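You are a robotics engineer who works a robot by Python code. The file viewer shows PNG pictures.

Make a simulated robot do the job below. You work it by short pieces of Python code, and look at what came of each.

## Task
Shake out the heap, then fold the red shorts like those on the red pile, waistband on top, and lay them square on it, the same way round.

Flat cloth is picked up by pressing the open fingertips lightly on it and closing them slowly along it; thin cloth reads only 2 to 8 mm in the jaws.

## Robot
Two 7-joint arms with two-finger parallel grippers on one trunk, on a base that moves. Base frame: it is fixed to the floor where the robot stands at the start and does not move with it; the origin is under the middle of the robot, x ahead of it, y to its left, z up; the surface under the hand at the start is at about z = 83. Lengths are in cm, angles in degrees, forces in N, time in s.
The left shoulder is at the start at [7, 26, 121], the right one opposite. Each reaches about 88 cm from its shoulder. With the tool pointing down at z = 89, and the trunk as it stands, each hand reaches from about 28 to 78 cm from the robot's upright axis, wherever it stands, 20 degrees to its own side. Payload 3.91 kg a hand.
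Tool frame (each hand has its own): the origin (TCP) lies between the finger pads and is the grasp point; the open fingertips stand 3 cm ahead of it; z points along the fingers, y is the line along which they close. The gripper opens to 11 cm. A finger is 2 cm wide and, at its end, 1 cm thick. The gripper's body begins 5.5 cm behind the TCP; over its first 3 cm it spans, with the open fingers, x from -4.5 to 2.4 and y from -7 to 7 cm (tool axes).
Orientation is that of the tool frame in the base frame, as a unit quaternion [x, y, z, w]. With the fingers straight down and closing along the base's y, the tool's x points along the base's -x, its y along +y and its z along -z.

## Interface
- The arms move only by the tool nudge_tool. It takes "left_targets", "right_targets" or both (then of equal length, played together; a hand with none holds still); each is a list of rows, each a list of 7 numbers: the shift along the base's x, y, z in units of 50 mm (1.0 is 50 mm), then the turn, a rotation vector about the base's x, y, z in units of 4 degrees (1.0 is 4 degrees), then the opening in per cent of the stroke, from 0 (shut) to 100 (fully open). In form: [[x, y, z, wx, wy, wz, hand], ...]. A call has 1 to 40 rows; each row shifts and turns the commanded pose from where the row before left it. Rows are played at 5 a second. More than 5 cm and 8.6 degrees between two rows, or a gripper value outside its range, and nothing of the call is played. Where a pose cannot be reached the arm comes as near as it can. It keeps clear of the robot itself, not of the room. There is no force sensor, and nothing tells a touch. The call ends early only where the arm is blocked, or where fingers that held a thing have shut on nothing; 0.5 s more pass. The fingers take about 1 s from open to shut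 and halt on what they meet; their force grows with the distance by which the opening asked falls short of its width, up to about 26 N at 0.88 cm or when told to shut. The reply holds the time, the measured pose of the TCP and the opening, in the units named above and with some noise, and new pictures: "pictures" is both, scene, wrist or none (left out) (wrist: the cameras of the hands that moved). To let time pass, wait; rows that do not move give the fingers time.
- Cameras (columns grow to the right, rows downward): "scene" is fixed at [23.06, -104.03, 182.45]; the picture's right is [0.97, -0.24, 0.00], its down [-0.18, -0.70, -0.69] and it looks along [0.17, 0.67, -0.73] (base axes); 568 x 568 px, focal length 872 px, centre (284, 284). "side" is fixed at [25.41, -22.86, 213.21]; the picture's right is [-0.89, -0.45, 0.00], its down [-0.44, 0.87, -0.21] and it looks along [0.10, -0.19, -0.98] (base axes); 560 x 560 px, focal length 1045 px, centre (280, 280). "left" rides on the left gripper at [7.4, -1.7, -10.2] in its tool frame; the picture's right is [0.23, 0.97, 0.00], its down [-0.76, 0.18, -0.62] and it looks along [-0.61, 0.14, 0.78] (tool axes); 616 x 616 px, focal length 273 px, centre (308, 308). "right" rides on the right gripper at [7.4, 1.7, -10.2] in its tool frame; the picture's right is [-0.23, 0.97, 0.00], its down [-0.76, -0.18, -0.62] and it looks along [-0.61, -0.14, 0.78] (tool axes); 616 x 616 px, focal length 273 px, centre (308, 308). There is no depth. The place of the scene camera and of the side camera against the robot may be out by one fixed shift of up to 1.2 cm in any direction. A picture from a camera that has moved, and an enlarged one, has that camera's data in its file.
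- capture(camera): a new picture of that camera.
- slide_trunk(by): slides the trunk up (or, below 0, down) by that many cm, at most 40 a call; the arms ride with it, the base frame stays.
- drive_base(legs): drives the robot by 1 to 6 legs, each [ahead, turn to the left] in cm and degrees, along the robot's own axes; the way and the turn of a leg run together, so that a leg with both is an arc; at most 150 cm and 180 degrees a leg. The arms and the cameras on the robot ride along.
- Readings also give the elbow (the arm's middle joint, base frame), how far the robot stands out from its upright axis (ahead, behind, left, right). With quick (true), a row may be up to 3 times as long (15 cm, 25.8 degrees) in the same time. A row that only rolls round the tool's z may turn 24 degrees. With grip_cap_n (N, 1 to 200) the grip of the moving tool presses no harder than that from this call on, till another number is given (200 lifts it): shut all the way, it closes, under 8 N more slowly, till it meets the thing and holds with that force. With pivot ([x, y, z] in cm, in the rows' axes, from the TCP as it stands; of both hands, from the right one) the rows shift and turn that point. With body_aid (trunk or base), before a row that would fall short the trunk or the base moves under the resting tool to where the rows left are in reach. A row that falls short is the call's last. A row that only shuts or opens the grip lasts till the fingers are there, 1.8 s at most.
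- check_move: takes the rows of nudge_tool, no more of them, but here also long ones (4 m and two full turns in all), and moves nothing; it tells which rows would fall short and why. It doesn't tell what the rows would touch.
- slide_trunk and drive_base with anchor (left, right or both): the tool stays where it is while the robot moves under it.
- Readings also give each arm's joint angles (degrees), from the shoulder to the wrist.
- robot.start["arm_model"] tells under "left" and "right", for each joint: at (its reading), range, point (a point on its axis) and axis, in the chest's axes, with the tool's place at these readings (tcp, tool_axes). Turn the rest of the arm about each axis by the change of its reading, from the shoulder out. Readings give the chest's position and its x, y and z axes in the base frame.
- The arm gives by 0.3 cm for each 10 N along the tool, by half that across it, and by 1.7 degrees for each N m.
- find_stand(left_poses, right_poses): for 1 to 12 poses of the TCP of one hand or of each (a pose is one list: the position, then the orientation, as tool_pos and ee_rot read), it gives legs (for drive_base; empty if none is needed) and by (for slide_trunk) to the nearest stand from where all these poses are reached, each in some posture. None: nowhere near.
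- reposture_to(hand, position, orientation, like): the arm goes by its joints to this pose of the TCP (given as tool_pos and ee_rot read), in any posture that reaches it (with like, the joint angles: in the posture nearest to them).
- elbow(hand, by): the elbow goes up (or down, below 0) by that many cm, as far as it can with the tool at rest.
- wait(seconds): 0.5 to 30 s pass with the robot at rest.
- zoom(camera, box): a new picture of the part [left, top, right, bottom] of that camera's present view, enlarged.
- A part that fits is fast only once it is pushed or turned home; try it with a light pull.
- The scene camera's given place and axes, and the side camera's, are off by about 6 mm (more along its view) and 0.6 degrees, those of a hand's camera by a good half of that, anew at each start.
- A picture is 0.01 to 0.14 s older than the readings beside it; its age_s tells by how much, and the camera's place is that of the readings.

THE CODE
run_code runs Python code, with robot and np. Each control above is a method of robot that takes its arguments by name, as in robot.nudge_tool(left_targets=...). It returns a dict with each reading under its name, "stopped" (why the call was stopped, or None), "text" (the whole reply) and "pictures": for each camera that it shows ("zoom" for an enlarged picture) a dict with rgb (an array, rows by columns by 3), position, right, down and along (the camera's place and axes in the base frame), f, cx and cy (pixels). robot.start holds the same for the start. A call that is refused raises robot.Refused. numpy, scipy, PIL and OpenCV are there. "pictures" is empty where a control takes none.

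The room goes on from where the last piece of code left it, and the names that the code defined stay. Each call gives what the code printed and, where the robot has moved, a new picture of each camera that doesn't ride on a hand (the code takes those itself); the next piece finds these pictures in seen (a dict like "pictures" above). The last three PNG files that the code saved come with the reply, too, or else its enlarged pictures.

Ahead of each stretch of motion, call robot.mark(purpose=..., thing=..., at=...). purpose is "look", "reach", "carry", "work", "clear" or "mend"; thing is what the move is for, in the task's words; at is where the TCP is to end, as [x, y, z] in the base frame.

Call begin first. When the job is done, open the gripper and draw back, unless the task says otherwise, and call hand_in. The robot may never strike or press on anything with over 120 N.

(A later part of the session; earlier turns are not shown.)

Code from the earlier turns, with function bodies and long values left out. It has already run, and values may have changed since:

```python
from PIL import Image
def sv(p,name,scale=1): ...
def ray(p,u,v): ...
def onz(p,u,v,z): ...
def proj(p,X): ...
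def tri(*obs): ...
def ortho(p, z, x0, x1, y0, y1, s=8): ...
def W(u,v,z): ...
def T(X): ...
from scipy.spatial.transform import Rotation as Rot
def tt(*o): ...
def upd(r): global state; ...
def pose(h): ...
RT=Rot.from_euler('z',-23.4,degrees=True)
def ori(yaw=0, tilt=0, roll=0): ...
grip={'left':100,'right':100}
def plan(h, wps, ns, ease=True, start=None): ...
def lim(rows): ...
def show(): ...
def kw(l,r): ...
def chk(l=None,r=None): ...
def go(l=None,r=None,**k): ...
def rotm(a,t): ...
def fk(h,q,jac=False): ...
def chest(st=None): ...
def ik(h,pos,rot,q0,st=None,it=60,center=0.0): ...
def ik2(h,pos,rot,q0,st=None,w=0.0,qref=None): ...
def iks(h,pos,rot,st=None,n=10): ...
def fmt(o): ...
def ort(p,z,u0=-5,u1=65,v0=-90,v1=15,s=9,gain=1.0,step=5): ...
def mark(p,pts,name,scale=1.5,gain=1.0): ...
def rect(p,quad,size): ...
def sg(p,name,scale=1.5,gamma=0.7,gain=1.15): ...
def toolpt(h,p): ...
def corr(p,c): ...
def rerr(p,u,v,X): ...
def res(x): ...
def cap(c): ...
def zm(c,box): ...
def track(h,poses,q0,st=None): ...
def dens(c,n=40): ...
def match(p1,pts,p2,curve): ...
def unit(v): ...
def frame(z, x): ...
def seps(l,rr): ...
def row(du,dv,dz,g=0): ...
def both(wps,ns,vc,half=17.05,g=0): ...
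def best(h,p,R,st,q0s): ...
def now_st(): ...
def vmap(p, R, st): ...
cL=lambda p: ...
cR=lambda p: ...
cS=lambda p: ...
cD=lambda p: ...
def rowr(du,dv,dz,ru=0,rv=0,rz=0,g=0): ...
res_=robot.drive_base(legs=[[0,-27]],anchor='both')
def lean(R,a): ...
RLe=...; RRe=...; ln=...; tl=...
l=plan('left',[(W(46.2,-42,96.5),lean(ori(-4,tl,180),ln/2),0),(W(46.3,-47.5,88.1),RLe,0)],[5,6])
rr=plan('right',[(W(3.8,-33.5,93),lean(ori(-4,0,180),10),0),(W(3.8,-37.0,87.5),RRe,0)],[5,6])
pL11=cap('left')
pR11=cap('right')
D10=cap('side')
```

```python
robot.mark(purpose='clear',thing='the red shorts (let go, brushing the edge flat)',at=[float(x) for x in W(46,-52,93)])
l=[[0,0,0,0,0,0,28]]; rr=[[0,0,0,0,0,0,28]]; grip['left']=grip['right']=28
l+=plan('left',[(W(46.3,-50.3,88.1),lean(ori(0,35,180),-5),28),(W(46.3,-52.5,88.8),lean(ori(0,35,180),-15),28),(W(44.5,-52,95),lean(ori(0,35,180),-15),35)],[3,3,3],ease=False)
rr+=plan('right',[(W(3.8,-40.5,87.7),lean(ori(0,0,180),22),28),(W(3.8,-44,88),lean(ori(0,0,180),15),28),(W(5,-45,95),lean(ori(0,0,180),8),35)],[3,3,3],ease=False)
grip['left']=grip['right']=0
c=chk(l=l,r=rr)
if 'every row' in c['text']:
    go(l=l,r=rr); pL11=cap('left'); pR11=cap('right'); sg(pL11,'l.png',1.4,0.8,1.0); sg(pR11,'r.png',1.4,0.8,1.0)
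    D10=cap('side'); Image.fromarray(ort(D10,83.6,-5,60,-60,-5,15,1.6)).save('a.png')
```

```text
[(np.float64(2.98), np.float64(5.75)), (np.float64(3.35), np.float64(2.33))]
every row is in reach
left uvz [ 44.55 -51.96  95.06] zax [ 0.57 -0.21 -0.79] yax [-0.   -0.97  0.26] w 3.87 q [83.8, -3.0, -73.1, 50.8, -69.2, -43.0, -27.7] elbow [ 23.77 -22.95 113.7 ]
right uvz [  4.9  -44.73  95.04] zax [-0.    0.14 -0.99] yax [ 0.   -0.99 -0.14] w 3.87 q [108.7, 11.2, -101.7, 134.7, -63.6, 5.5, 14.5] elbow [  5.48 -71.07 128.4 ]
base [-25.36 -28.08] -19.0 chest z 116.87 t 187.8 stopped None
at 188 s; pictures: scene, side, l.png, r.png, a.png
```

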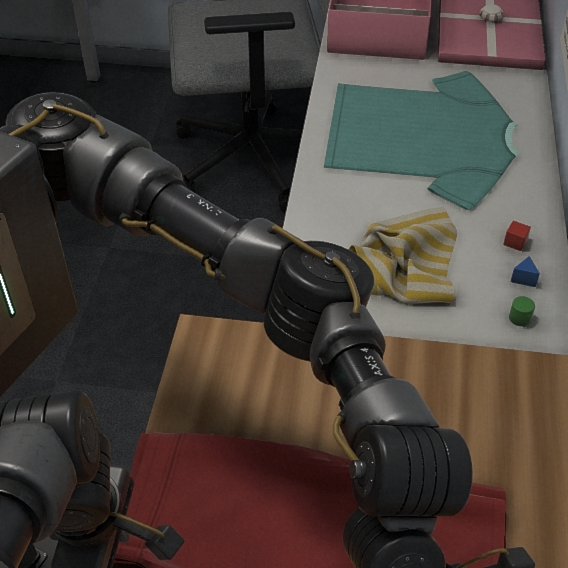

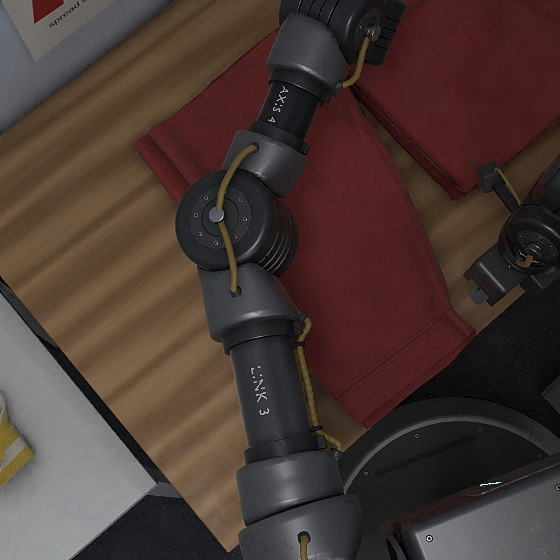

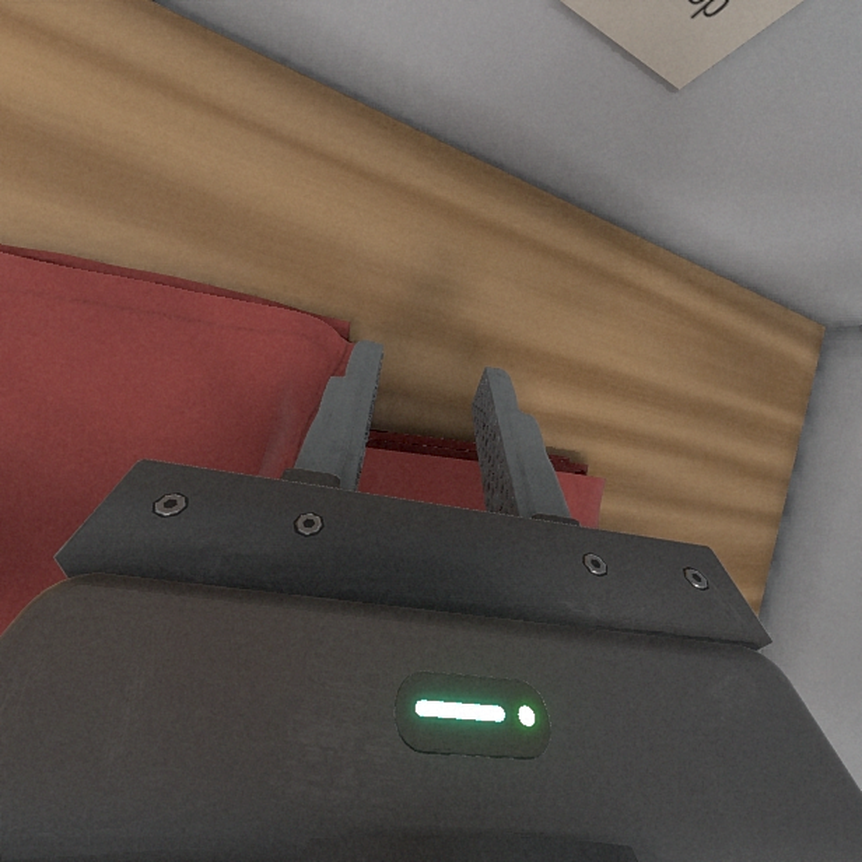

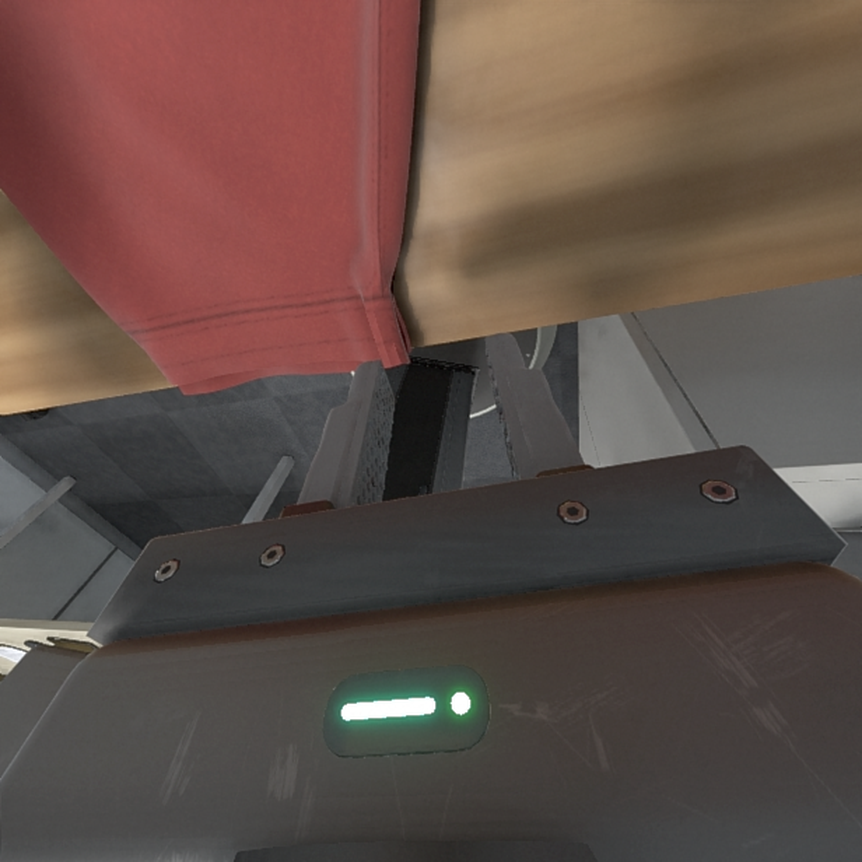

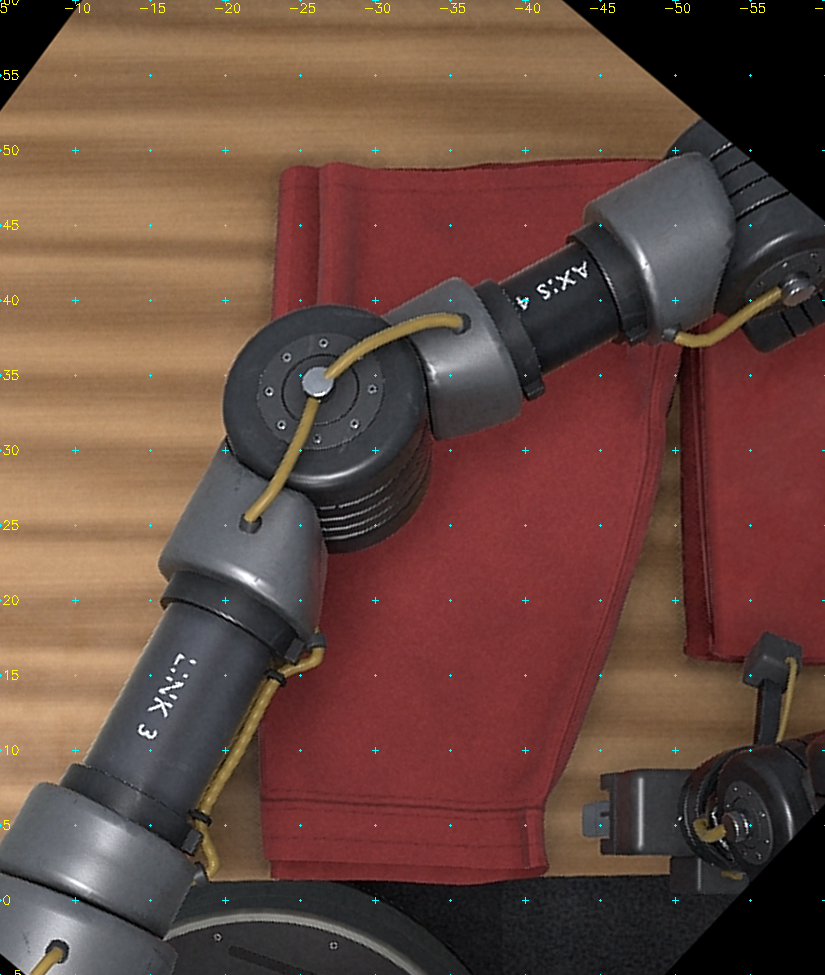

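```python
st2=(-25.1,-28.1,0,126)
def vplan(h,wps,ns,st,start=None,ease=True):
    return plan(h,[(*vmap(w[0],w[1],st),w[2]) for w in wps],ns,start=start,ease=ease)
def oL(t=0,ln=0): return lean(ori(0,t,270),-ln)
def oR(t=0,ln=0): return lean(ori(0,t,90),ln)
for ln in (0,8,14):
    wl=[(W(3,-24.2,95),oL(8,ln),45),(W(3,-24.2,86),oL(8,ln),45),(W(4,-23,98),oL(8,ln),0),(W(6,-21,110),oL(5,ln),0),(W(24,-20,106),oL(0,ln),0),(W(39,-20,88),oL(-8,ln),0)]
    wr=[(W(3,-39.8,95),oR(8,ln),45),(W(3,-39.8,86),oR(8,ln),45),(W(4,-38.6,98),oR(8,ln),0),(W(6,-36.6,110),oR(5,ln),0),(W(24,-35.6,106),oR(0,ln),0),(W(39,-35.6,88),oR(-8,ln),0)]
    ns=[15,3,4,4,6,7]
    c=chk(l=vplan('left',wl,ns,st2),r=vplan('right',wr,ns,st2))
```

```text
[(np.float64(5.3), np.float64(4.98)), (np.float64(4.25), np.float64(7.57))]
left hand would fall short: row 17, 18 (row 17: the arm would meet the other arm; short by 0.5 cm and 0.0 degrees; another posture of the arm reaches the last pose; with body_aid the robot looks for a place from which the rows are in reach)
right hand would fall short: row 6, 7, 8, 9, 10, 11, 12, 13, 14, 15, 16, 21, 22, 23, 24, 25, 26 (row 6: joint 3, 4 at its end (1 is at the shoulder); short by 0.7 cm and 6.0 degrees; another posture of the arm reaches the last pose; with body_aid the robot looks for a place from which the rows are in reach)
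[(np.float64(5.3), np.float64(5.2)), (np.float64(4.25), np.float64(7.58))]
left hand would fall short: row 22, 23, 24, 25, 26, 27 (row 22: the arm would meet the robot's body; short by 0.9 cm and 0.0 degrees; another posture of the arm reaches the last pose; with body_aid the robot looks for a place from which the rows are in reach)
right hand would fall short: row 6, 7, 8, 9, 10, 11, 12, 13, 14, 15, 16, 17, 21, 22, 23, 24, 25, 26, 27 (row 6: joint 4 at its end (1 is at the shoulder); short by 0.8 cm and 7.0 degrees; another posture of the arm reaches the last pose; with body_aid the robot looks for a place from which the rows are in reach)
[(np.float64(5.3), np.float64(5.39)), (np.float64(4.25), np.float64(7.61))]
left hand would fall short: row 13, 14, 15, 22, 23, 24, 25, 26, 27, 28 (row 13: the arm would meet the robot's body; short by 0.5 cm and 2.0 degrees; another posture of the arm reaches the last pose; with body_aid the robot looks for a place from which the rows are in reach)
right hand would fall short: row 6, 7, 8, 9, 10, 11, 12, 13, 14, 15, 16, 17, 20, 21, 22, 23, 24, 25, 26, 27, 28 (row 6: joint 4 at its end (1 is at the shoulder); short by 0.7 cm and 6.0 degrees; another posture of the arm reaches the last pose; with body_aid the robot looks for a place from which the rows are in reach)
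at 188 s; pictures: scene, side
```

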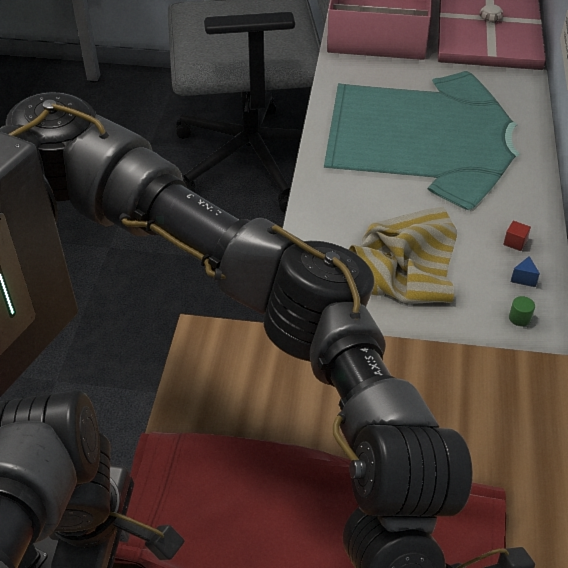

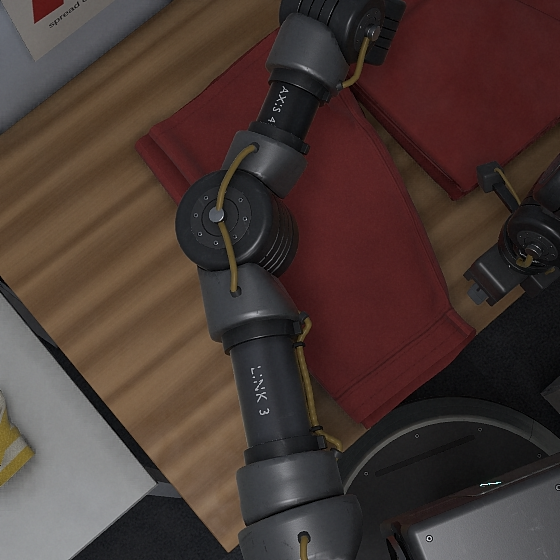

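```python
for zc,ln,te in ((130,6,45),(133,6,50),(130,10,45)):
    st2=(-25.1,-28.1,0,zc)
    wl=[(W(4,-24.2,93),oL(4,ln),45),(W(3,-24.2,86),oL(6,ln),45),(W(8,-23.5,97),oL(4,ln),0),(W(20,-23,108),oL(12,ln),0),(W(38,-23,105),oL(30,ln),0),(W(49,-23,88),oL(te,ln),0)]
    wr=[(W(4,-39.8,93),oR(4,ln),45),(W(3,-39.8,86),oR(6,ln),45),(W(8,-39.1,97),oR(4,ln),0),(W(20,-38.6,108),oR(12,ln),0),(W(38,-38.6,105),oR(30,ln),0),(W(49,-38.6,88),oR(te,ln),0)]
    ns=[17,3,4,5,5,6]
    print(zc,ln); c=chk(l=vplan('left',wl,ns,st2),r=vplan('right',wr,ns,st2))
```

```text
130 6
[(np.float64(4.39), np.float64(4.62)), (np.float64(4.21), np.float64(6.67))]
every row is in reach
133 6
[(np.float64(4.4), np.float64(4.62)), (np.float64(4.21), np.float64(6.67))]
every row is in reach
130 10
[(np.float64(4.39), np.float64(4.71)), (np.float64(4.21), np.float64(6.67))]
every row is in reach
at 188 s; pictures: scene, side
```

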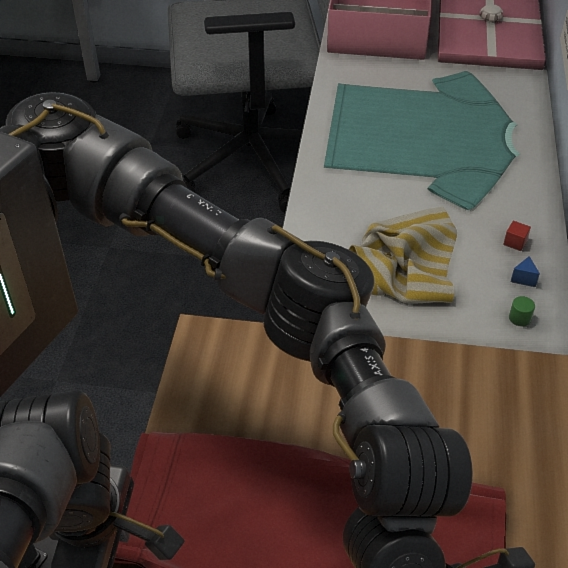

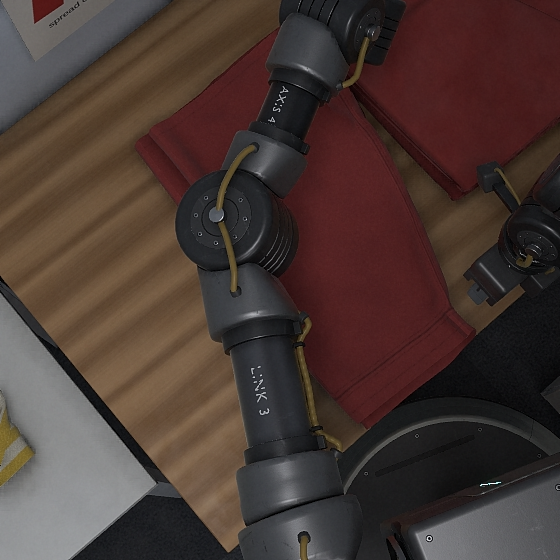

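```python
robot.mark(purpose='reach',thing='the red shorts (waistband, both ends)',at=[float(x) for x in W(3,-24.2,86)])
upd(robot.slide_trunk(by=13.1)); upd(robot.drive_base(legs=[[0,19]])); show()
pL12=cap('left'); pR12=cap('right')
l=plan('left',[(W(4,-24.2,93),oL(4,6),45)],[17]); rr=plan('right',[(W(4,-39.8,93),oR(4,6),45)],[17])
c=chk(l=l,r=rr)
if 'every row' in c['text']:
    go(l=l,r=rr); pL13=cap('left'); pR13=cap('right'); sg(pL13,'l.png',1.4,0.8,1.0); sg(pR13,'r.png',1.4,0.8,1.0)
    D11=cap('side'); Image.fromarray(ort(D11,83.6,-5,60,-60,-5,15,1.6)).save('a.png')
```

```text
left uvz [ 48.44 -28.59 108.1 ] zax [ 0.61 -0.02 -0.79] yax [ 0.31 -0.92  0.26] w 3.87 q [83.6, -2.9, -73.2, 50.9, -69.1, -43.0, -27.7] elbow [ 19.47  -7.48 126.8 ]
right uvz [  8.61 -34.4  108.09] zax [-0.05  0.13 -0.99] yax [ 0.32 -0.94 -0.14] w 3.87 q [109.0, 11.0, -102.5, 134.6, -62.9, 5.3, 14.4] elbow [ 17.43 -58.92 141.7 ]
base [-25.05 -28.49] -0.2 chest z 130.06 t 191.7 stopped None
[(np.float64(3.04), np.float64(4.89)), (np.float64(1.08), np.float64(7.01))]
every row is in reach
left uvz [  4.11 -24.06  93.03] zax [ 0.07 -0.1  -0.99] yax [1.   0.01 0.07] w 4.77 q [89.2, -3.7, -118.1, 132.8, -67.3, -26.3, 133.3] elbow [ 19.59  -7.76 128.  ]
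right uvz [  4.04 -39.7   93.07] zax [ 0.07  0.1  -0.99] yax [-1.    0.   -0.07] w 4.77 q [90.3, 5.9, -123.4, 140.3, -64.4, -31.8, 127.6] elbow [ 19.53 -55.95 128.5 ]
base [-25.05 -28.49] -0.2 chest z 129.98 t 196.4 stopped None
at 196 s; pictures: scene, side, l.png, r.png, a.png
```

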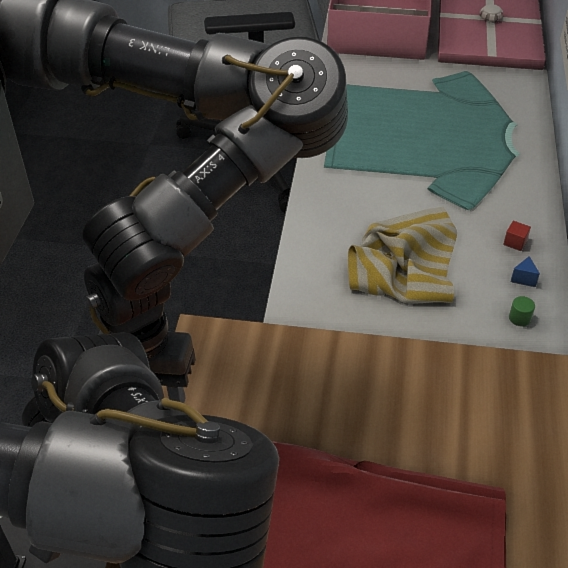

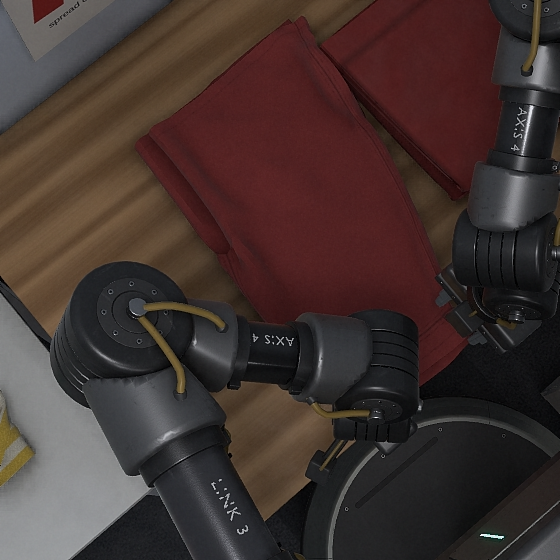

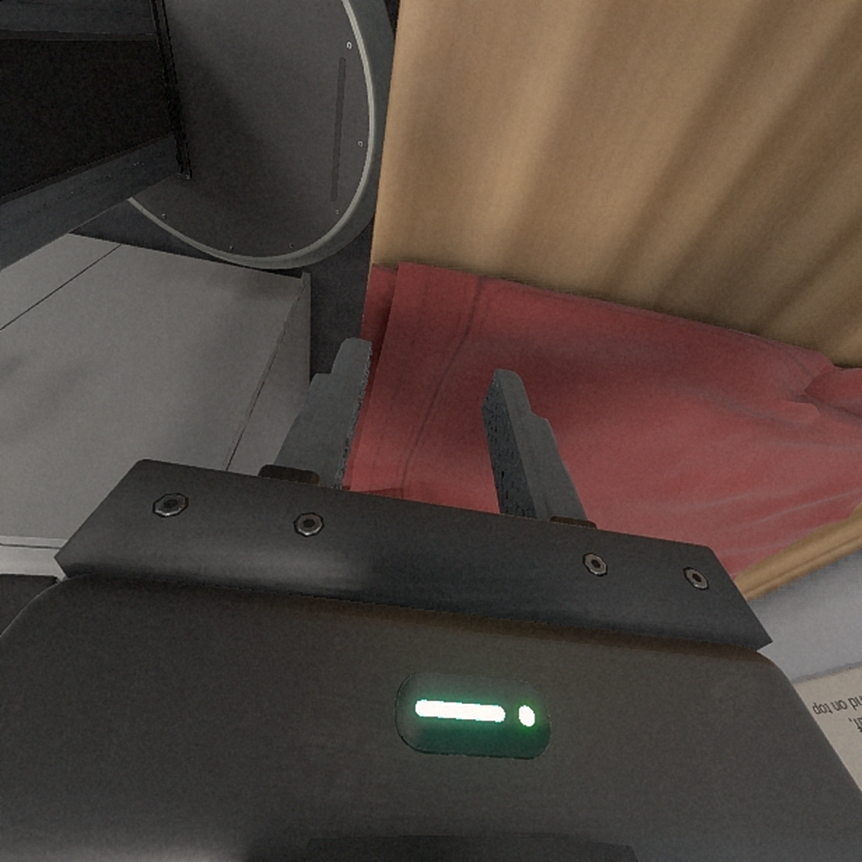

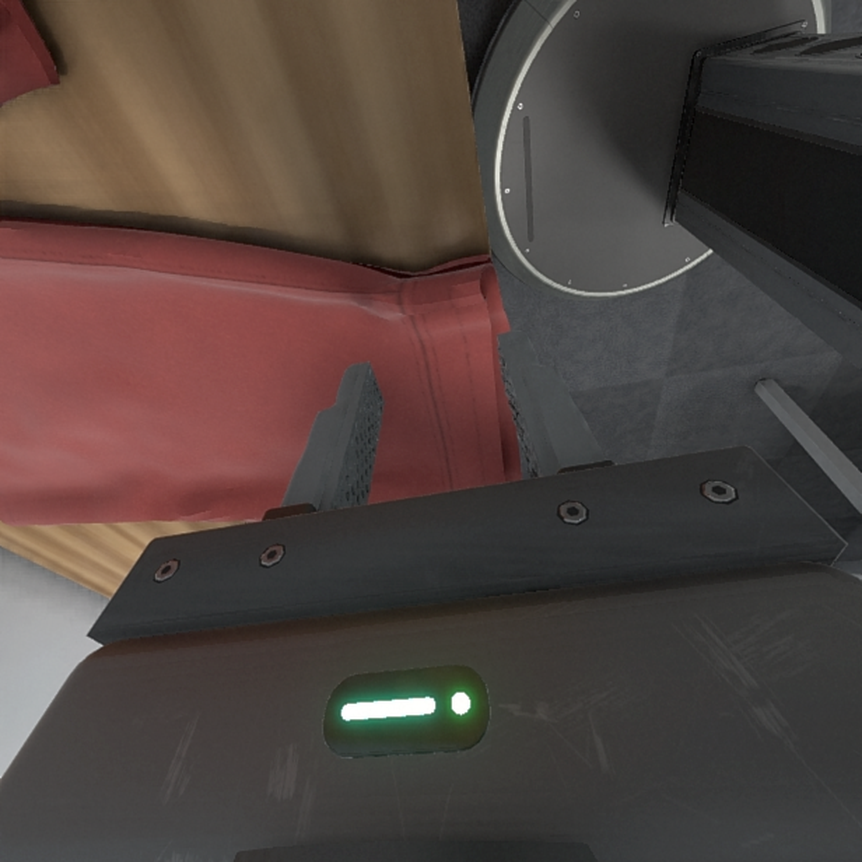

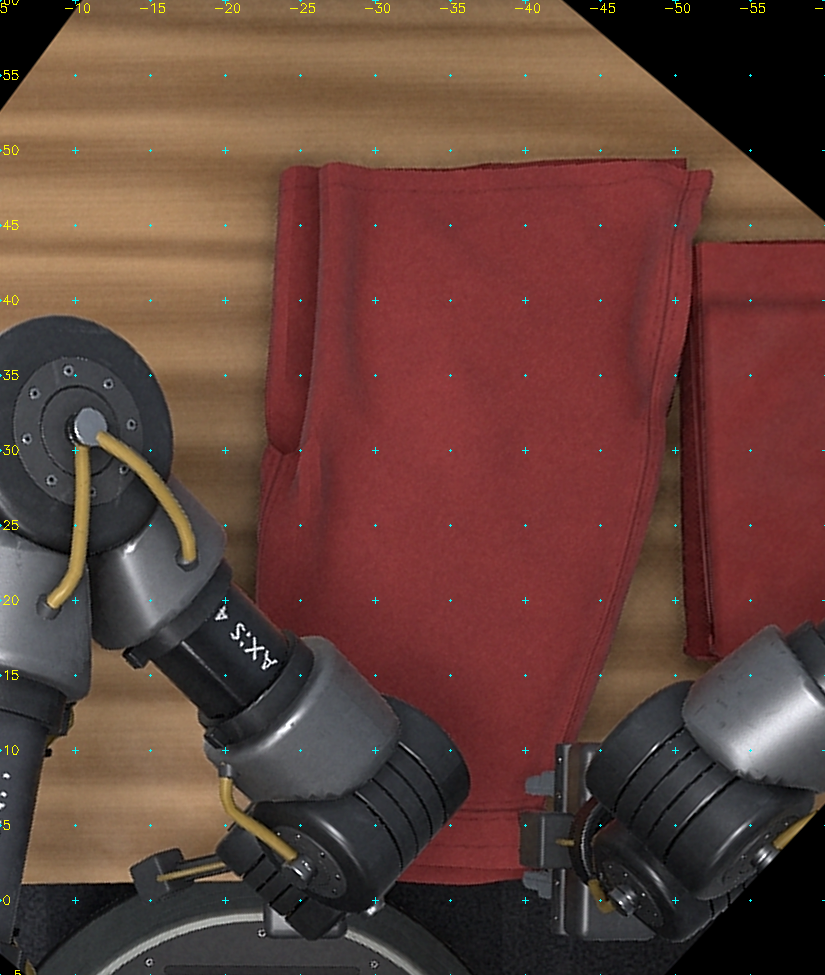

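```python
zl13=zm('left',[230,160,390,320]); zr13=zm('right',[240,150,400,310]); sg(zl13,'a.png',1.4,0.7,1.1); sg(zr13,'b.png',1.4,0.7,1.1)
Image.fromarray(np.hstack([ort(zl13,83.5,-2,10,-31,-19,36,1.4,step=1),ort(zr13,83.5,-2,10,-45,-33,36,1.4,step=1)])).save('c.png')
print('table edge',[T(onz(pL13,*np.array(uv)/1.4,82.6)) for uv in ((398,5),(372,262))],[T(onz(pR13,*np.array(uv)/1.4,82.6)) for uv in ((457,5),(491,252))])
```

```text
table edge [array([  1.16, -14.62,  82.6 ]), array([  1.43, -23.47,  82.6 ])] [array([  1.62, -48.91,  82.6 ]), array([  1.5 , -40.49,  82.6 ])]
at 196 s; pictures: a.png, b.png, c.png
```

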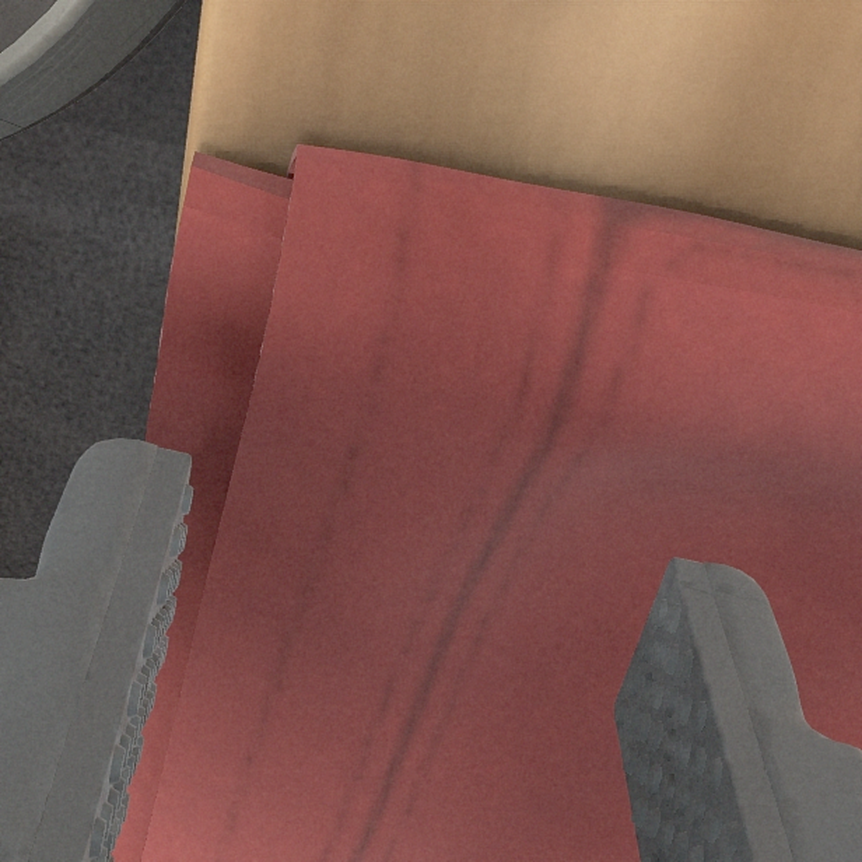

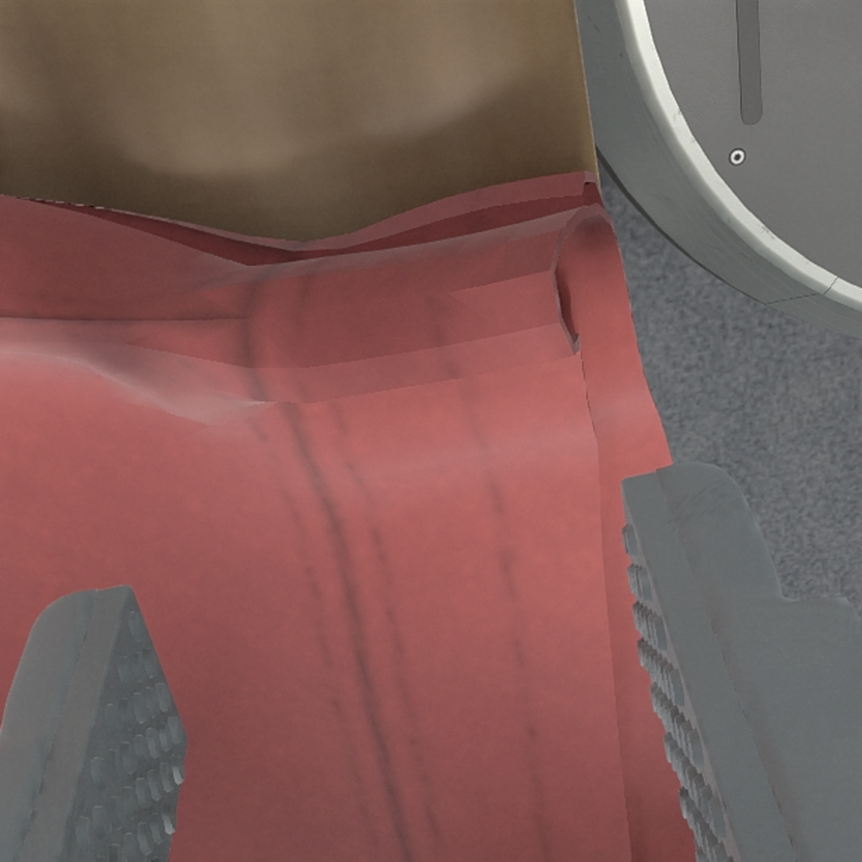

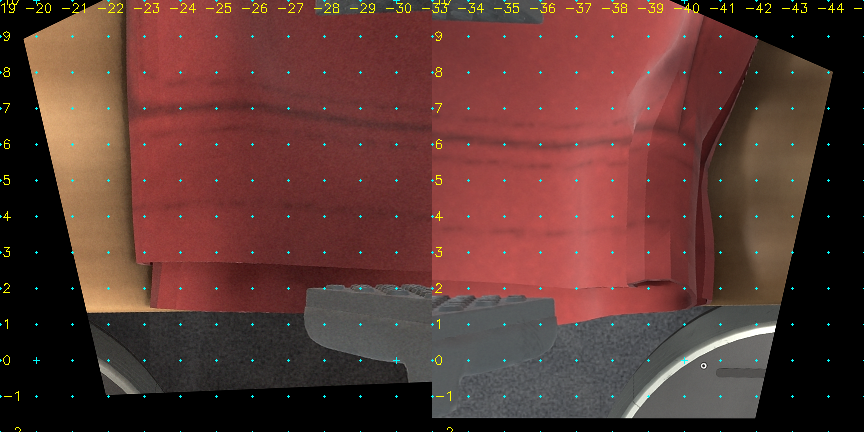

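```python
l=plan('left',[(W(3.05,-24.1,88.5),oL(7,5),49),(W(2.95,-24.1,86.15),oL(7,5),49)],[2,3],ease=False); rr=plan('right',[(W(2.9,-39.4,88.5),oR(7,5),49),(W(2.8,-39.4,86.15),oR(7,5),49)],[2,3],ease=False)
c=chk(l=l,r=rr)
if 'every row' in c['text']:
    go(l=l,r=rr); sg(zm('left',[190,130,430,370]),'a.png',1.3,0.7,1.1); sg(zm('right',[190,130,430,370]),'b.png',1.3,0.7,1.1)
```

```text
[(np.float64(2.77), np.float64(1.6)), (np.float64(2.81), np.float64(1.55))]
every row is in reach
left uvz [  2.91 -24.16  86.24] zax [ 0.12 -0.08 -0.99] yax [0.99 0.01 0.12] w 5.38 q [79.1, -7.0, -125.7, 125.1, -68.2, -36.8, 131.2] elbow [ 18.27  -9.74 121.3 ]
right uvz [  2.78 -39.46  86.22] zax [ 0.13  0.09 -0.99] yax [-0.99  0.01 -0.13] w 5.38 q [79.7, 2.5, -130.3, 132.3, -64.6, -43.1, 125.5] elbow [ 18.56 -53.97 121.4 ]
base [-25.05 -28.49] -0.2 chest z 130.14 t 197.8 stopped None
at 198 s; pictures: scene, side, a.png, b.png
```

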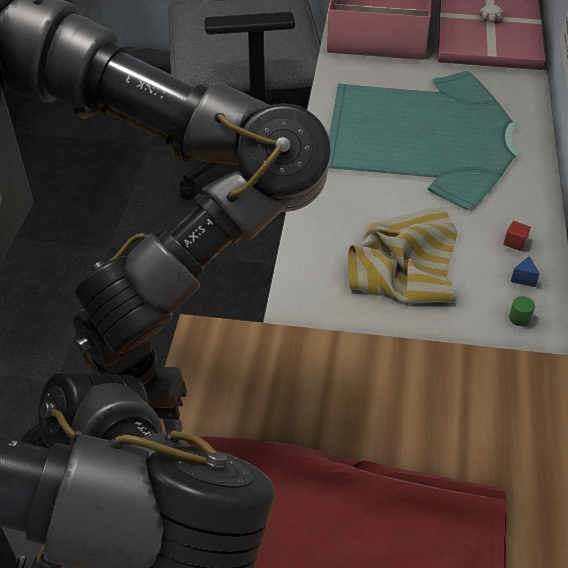

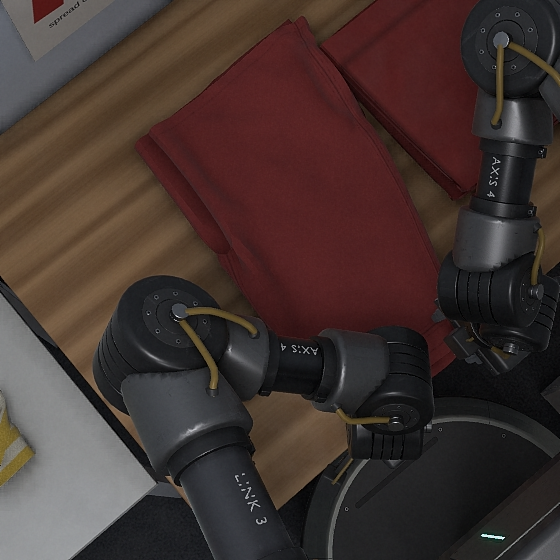

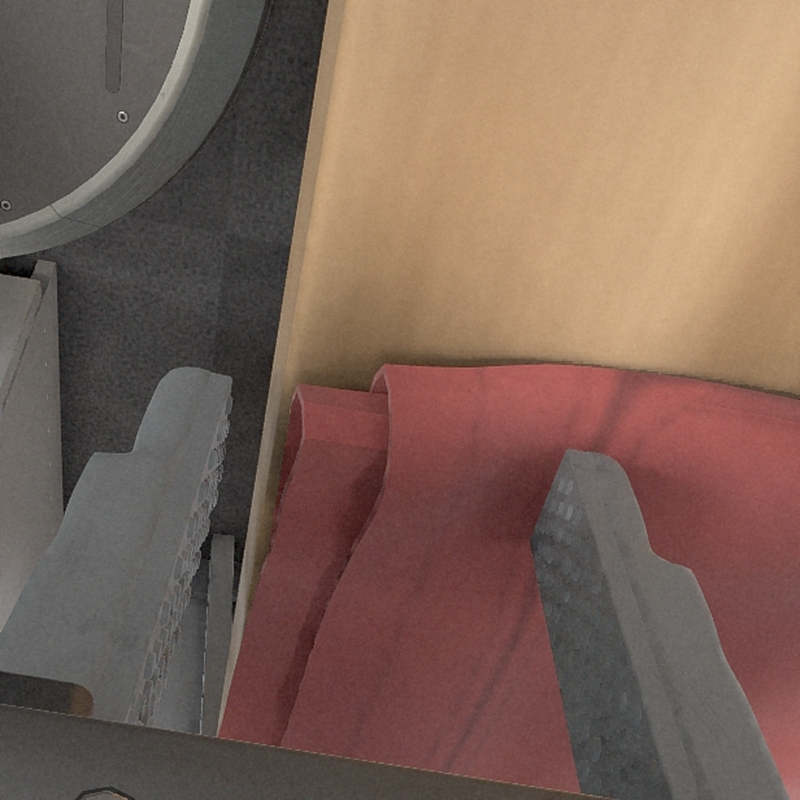

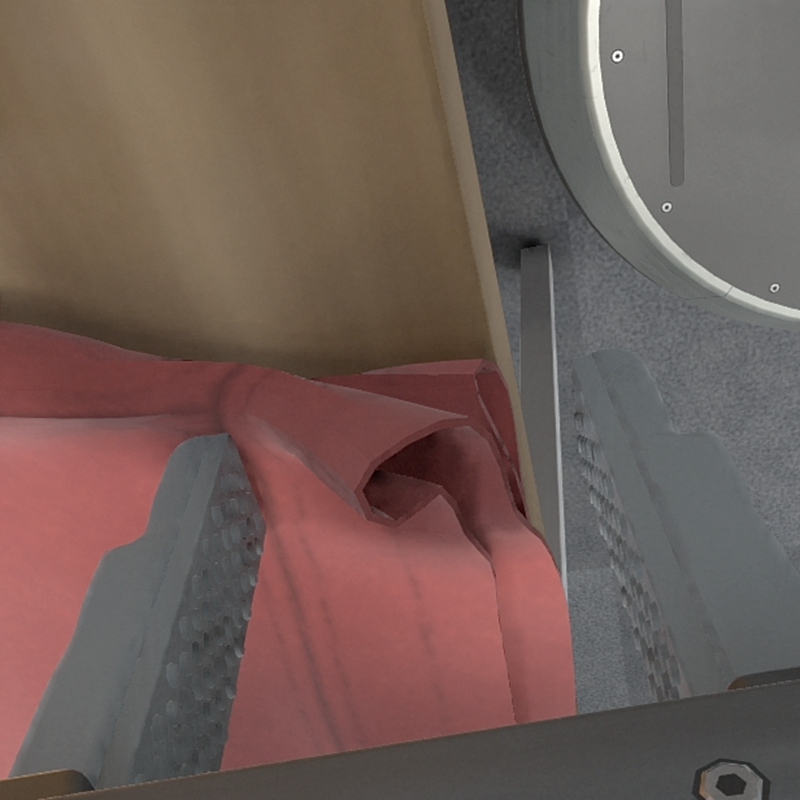

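```python
cl=[rowr(0.25,0,0.02,g=g) for g in (43,37,31,25,19,13,7)]+[rowr(0.1,0,0.05,g=0),rowr(0,0,0,g=0)]
go(l=cl,r=cl)
sg(zm('left',[190,130,430,370]),'a.png',1.3,0.7,1.1); sg(zm('right',[190,130,430,370]),'b.png',1.3,0.7,1.1)
```

```text
left uvz [  4.68 -24.22  86.58] zax [ 0.13 -0.09 -0.99] yax [0.99 0.01 0.13] w 0.68 q [80.7, -4.8, -125.0, 123.7, -65.5, -35.2, 126.3] elbow [ 18.75  -8.34 122.3 ]
right uvz [  4.54 -39.4   86.55] zax [ 0.12  0.09 -0.99] yax [-0.99  0.01 -0.12] w 0.61 q [80.9, 5.6, -128.3, 130.4, -62.6, -40.2, 119.5] elbow [ 18.76 -55.95 122.2 ]
base [-25.05 -28.49] -0.2 chest z 130.11 t 200.3 stopped None
at 200 s; pictures: scene, side, a.png, b.png
```

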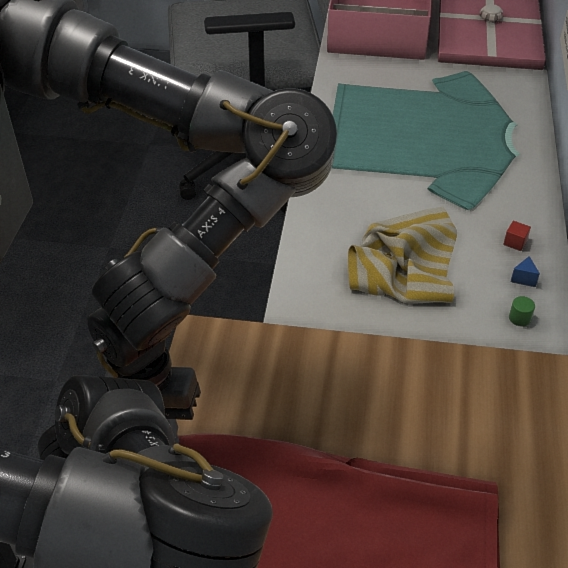

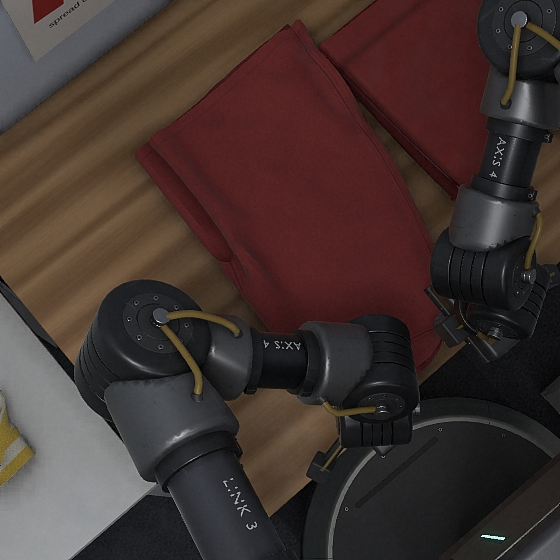

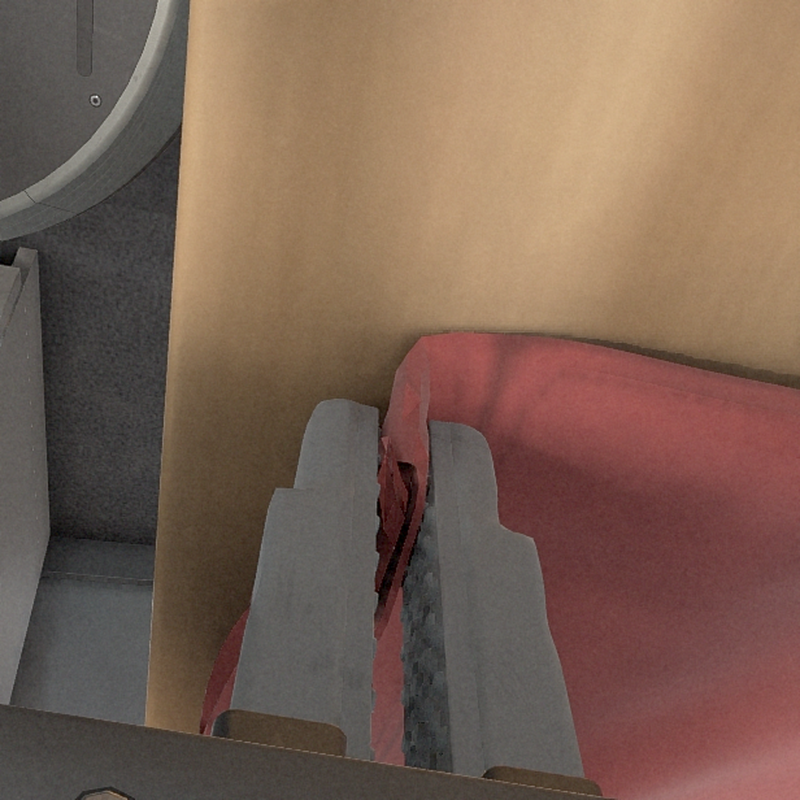

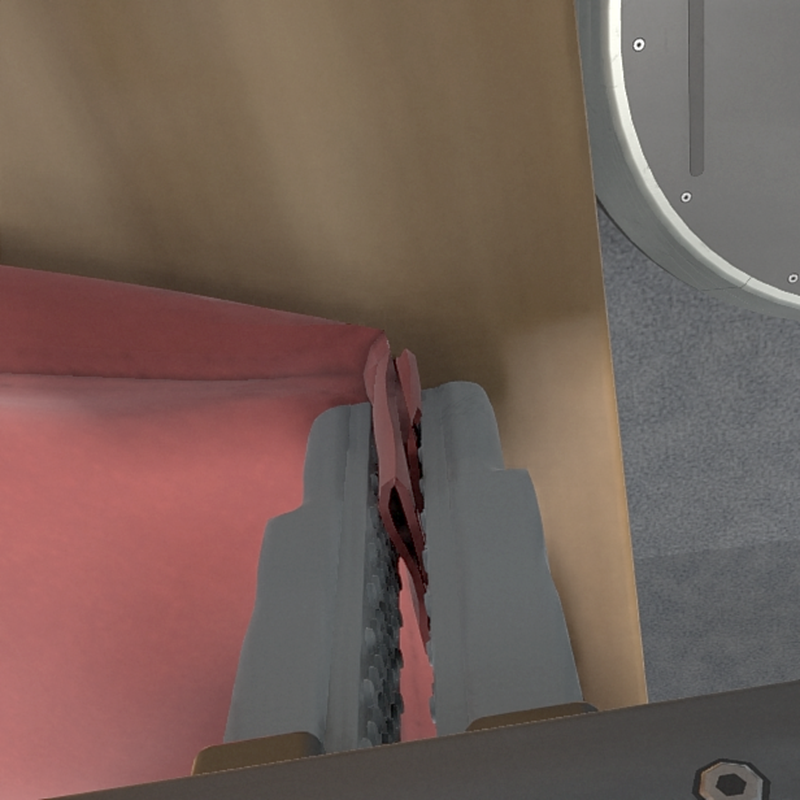

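```python
robot.mark(purpose='work',thing='the red shorts (fold in half, waistband on top)',at=[float(x) for x in W(49,-24,88)])
vl,vr=-24.0,-39.3
wp=[(8.5,96.5,5),(19,105.5,10),(32,106,22)]
l=plan('left',[(W(u,vl,z),oL(t,5),0) for u,z,t in wp],[5,5,5]); rr=plan('right',[(W(u,vr,z),oR(t,5),0) for u,z,t in wp],[5,5,5])
c=chk(l=l,r=rr)
if 'every row' in c['text']:
    go(l=l,r=rr); pL14=cap('left'); pR14=cap('right'); sg(pL14,'l.png',1.3,0.8,1.0); sg(pR14,'r.png',1.3,0.8,1.0)
    D12=cap('side'); Image.fromarray(ort(D12,83.4,15,60,-60,-5,15,1.6)).save('a.png')
```

```text
[(np.float64(3.49), np.float64(2.67)), (np.float64(3.48), np.float64(2.67))]
every row is in reach
left uvz [ 32.15 -23.93 105.77] zax [ 0.37 -0.07 -0.93] yax [0.93 0.03 0.37] w 0.65 q [105.7, 7.4, -113.3, 98.8, -63.0, -9.7, 92.1] elbow [ 18.87  -0.55 139.2 ]
right uvz [ 32.19 -39.36 105.8 ] zax [ 0.37  0.08 -0.93] yax [-0.93  0.03 -0.37] w 0.58 q [107.3, 16.0, -116.2, 104.4, -59.4, -10.5, 87.3] elbow [ 17.42 -62.41 139.8 ]
base [-25.05 -28.49] -0.2 chest z 130.11 t 203.8 stopped None
at 204 s; pictures: scene, side, l.png, r.png, a.png
```

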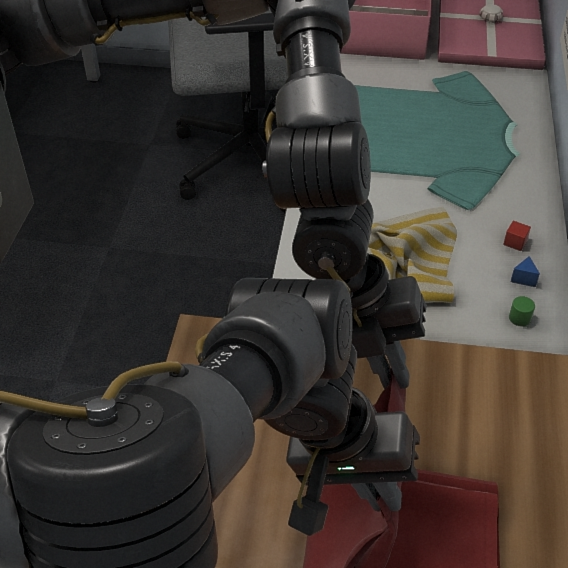

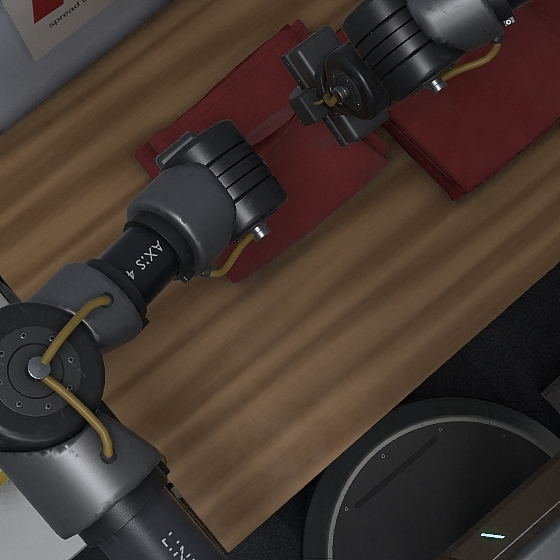

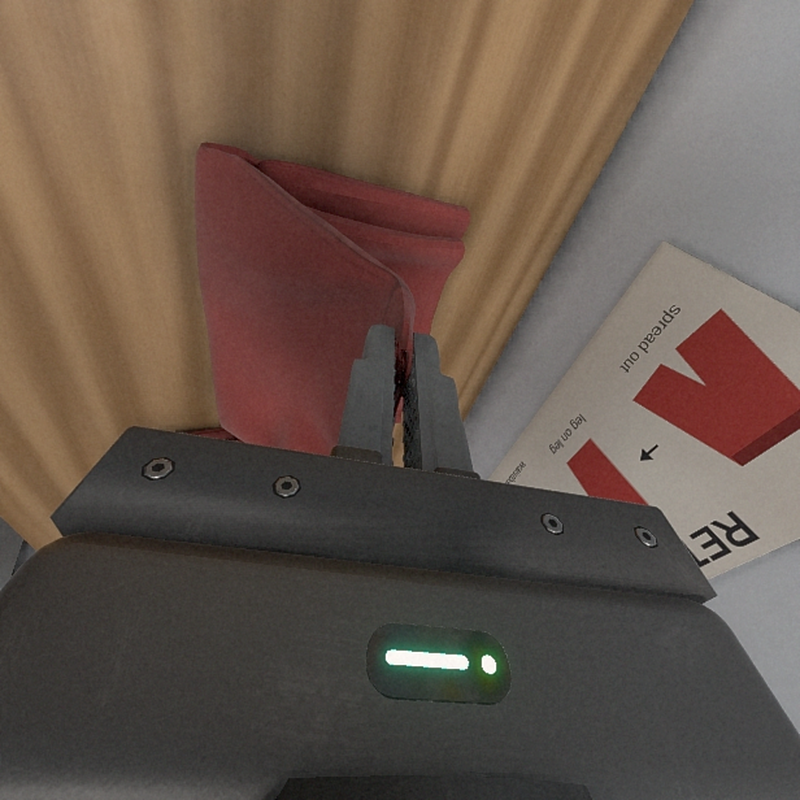

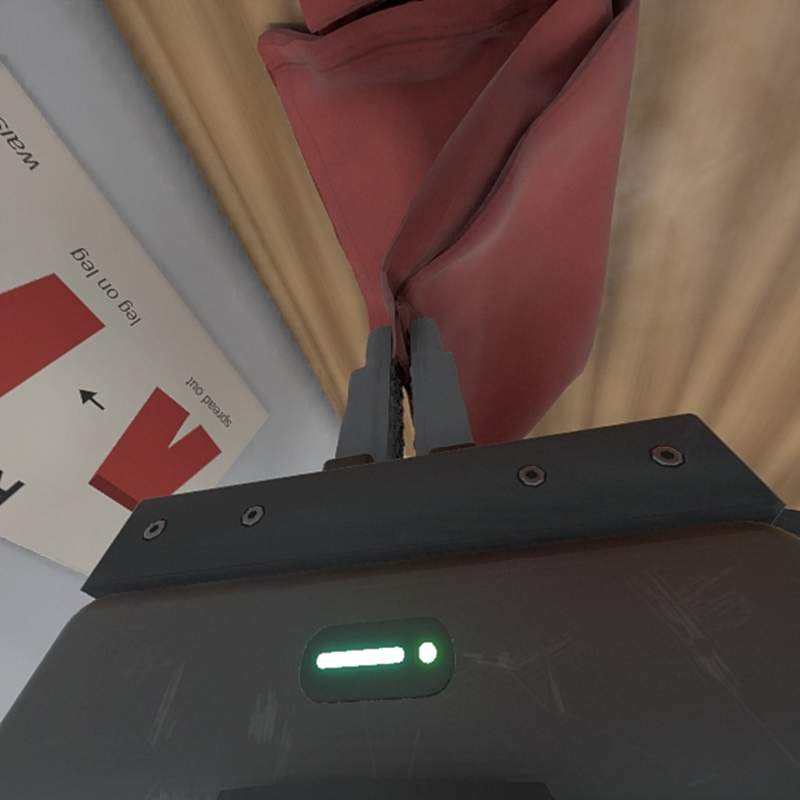

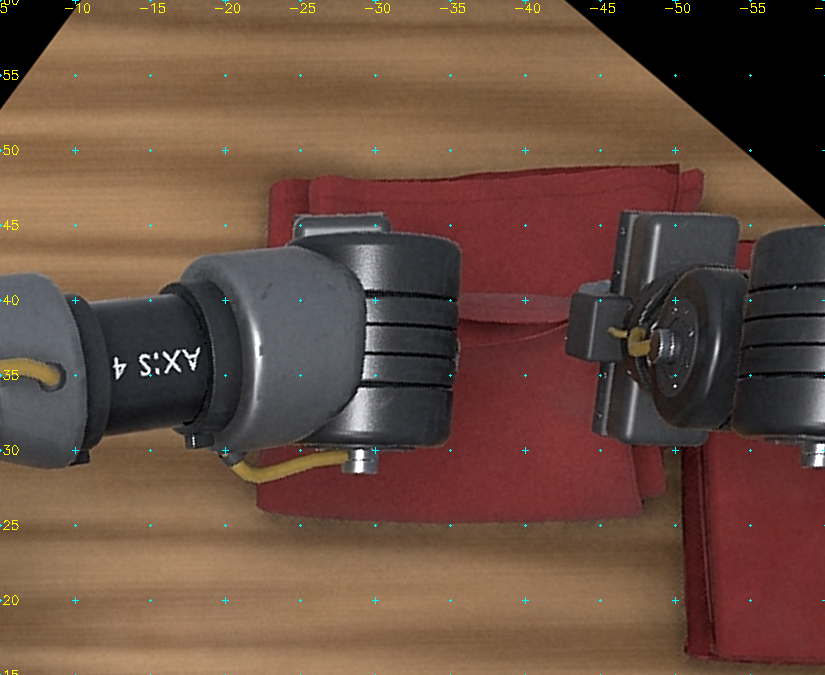

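```python
wp=[(43,98.5,36),(49.0,87.8,45)]
l=plan('left',[(W(u,vl,z),oL(t,5),0) for u,z,t in wp],[5,6]); rr=plan('right',[(W(u,vr,z),oR(t,5),0) for u,z,t in wp],[5,6])
c=chk(l=l,r=rr)
if 'every row' in c['text']:
    go(l=l,r=rr); pL14=cap('left'); pR14=cap('right'); sg(pL14,'l.png',1.3,0.8,1.0); sg(pR14,'r.png',1.3,0.8,1.0)
    D12=cap('side'); Image.fromarray(ort(D12,84,15,60,-60,-5,15,1.6)).save('a.png')
```

```text
[(np.float64(3.18), np.float64(3.29)), (np.float64(3.18), np.float64(3.32))]
every row is in reach
left uvz [ 48.98 -23.95  87.74] zax [ 0.71 -0.07 -0.7 ] yax [0.71 0.06 0.7 ] w 0.63 q [77.3, -1.4, -122.9, 51.0, -28.4, -27.1, 56.4] elbow [ 18.47  -6.17 120.1 ]
right uvz [ 48.93 -39.27  87.77] zax [ 0.71  0.06 -0.7 ] yax [-0.7   0.07 -0.71] w 0.58 q [78.4, 6.7, -123.1, 58.4, -24.6, -28.2, 53.4] elbow [ 18.33 -56.46 120.8 ]
base [-25.05 -28.49] -0.2 chest z 130.02 t 207.5 stopped None
at 208 s; pictures: scene, side, l.png, r.png, a.png
```

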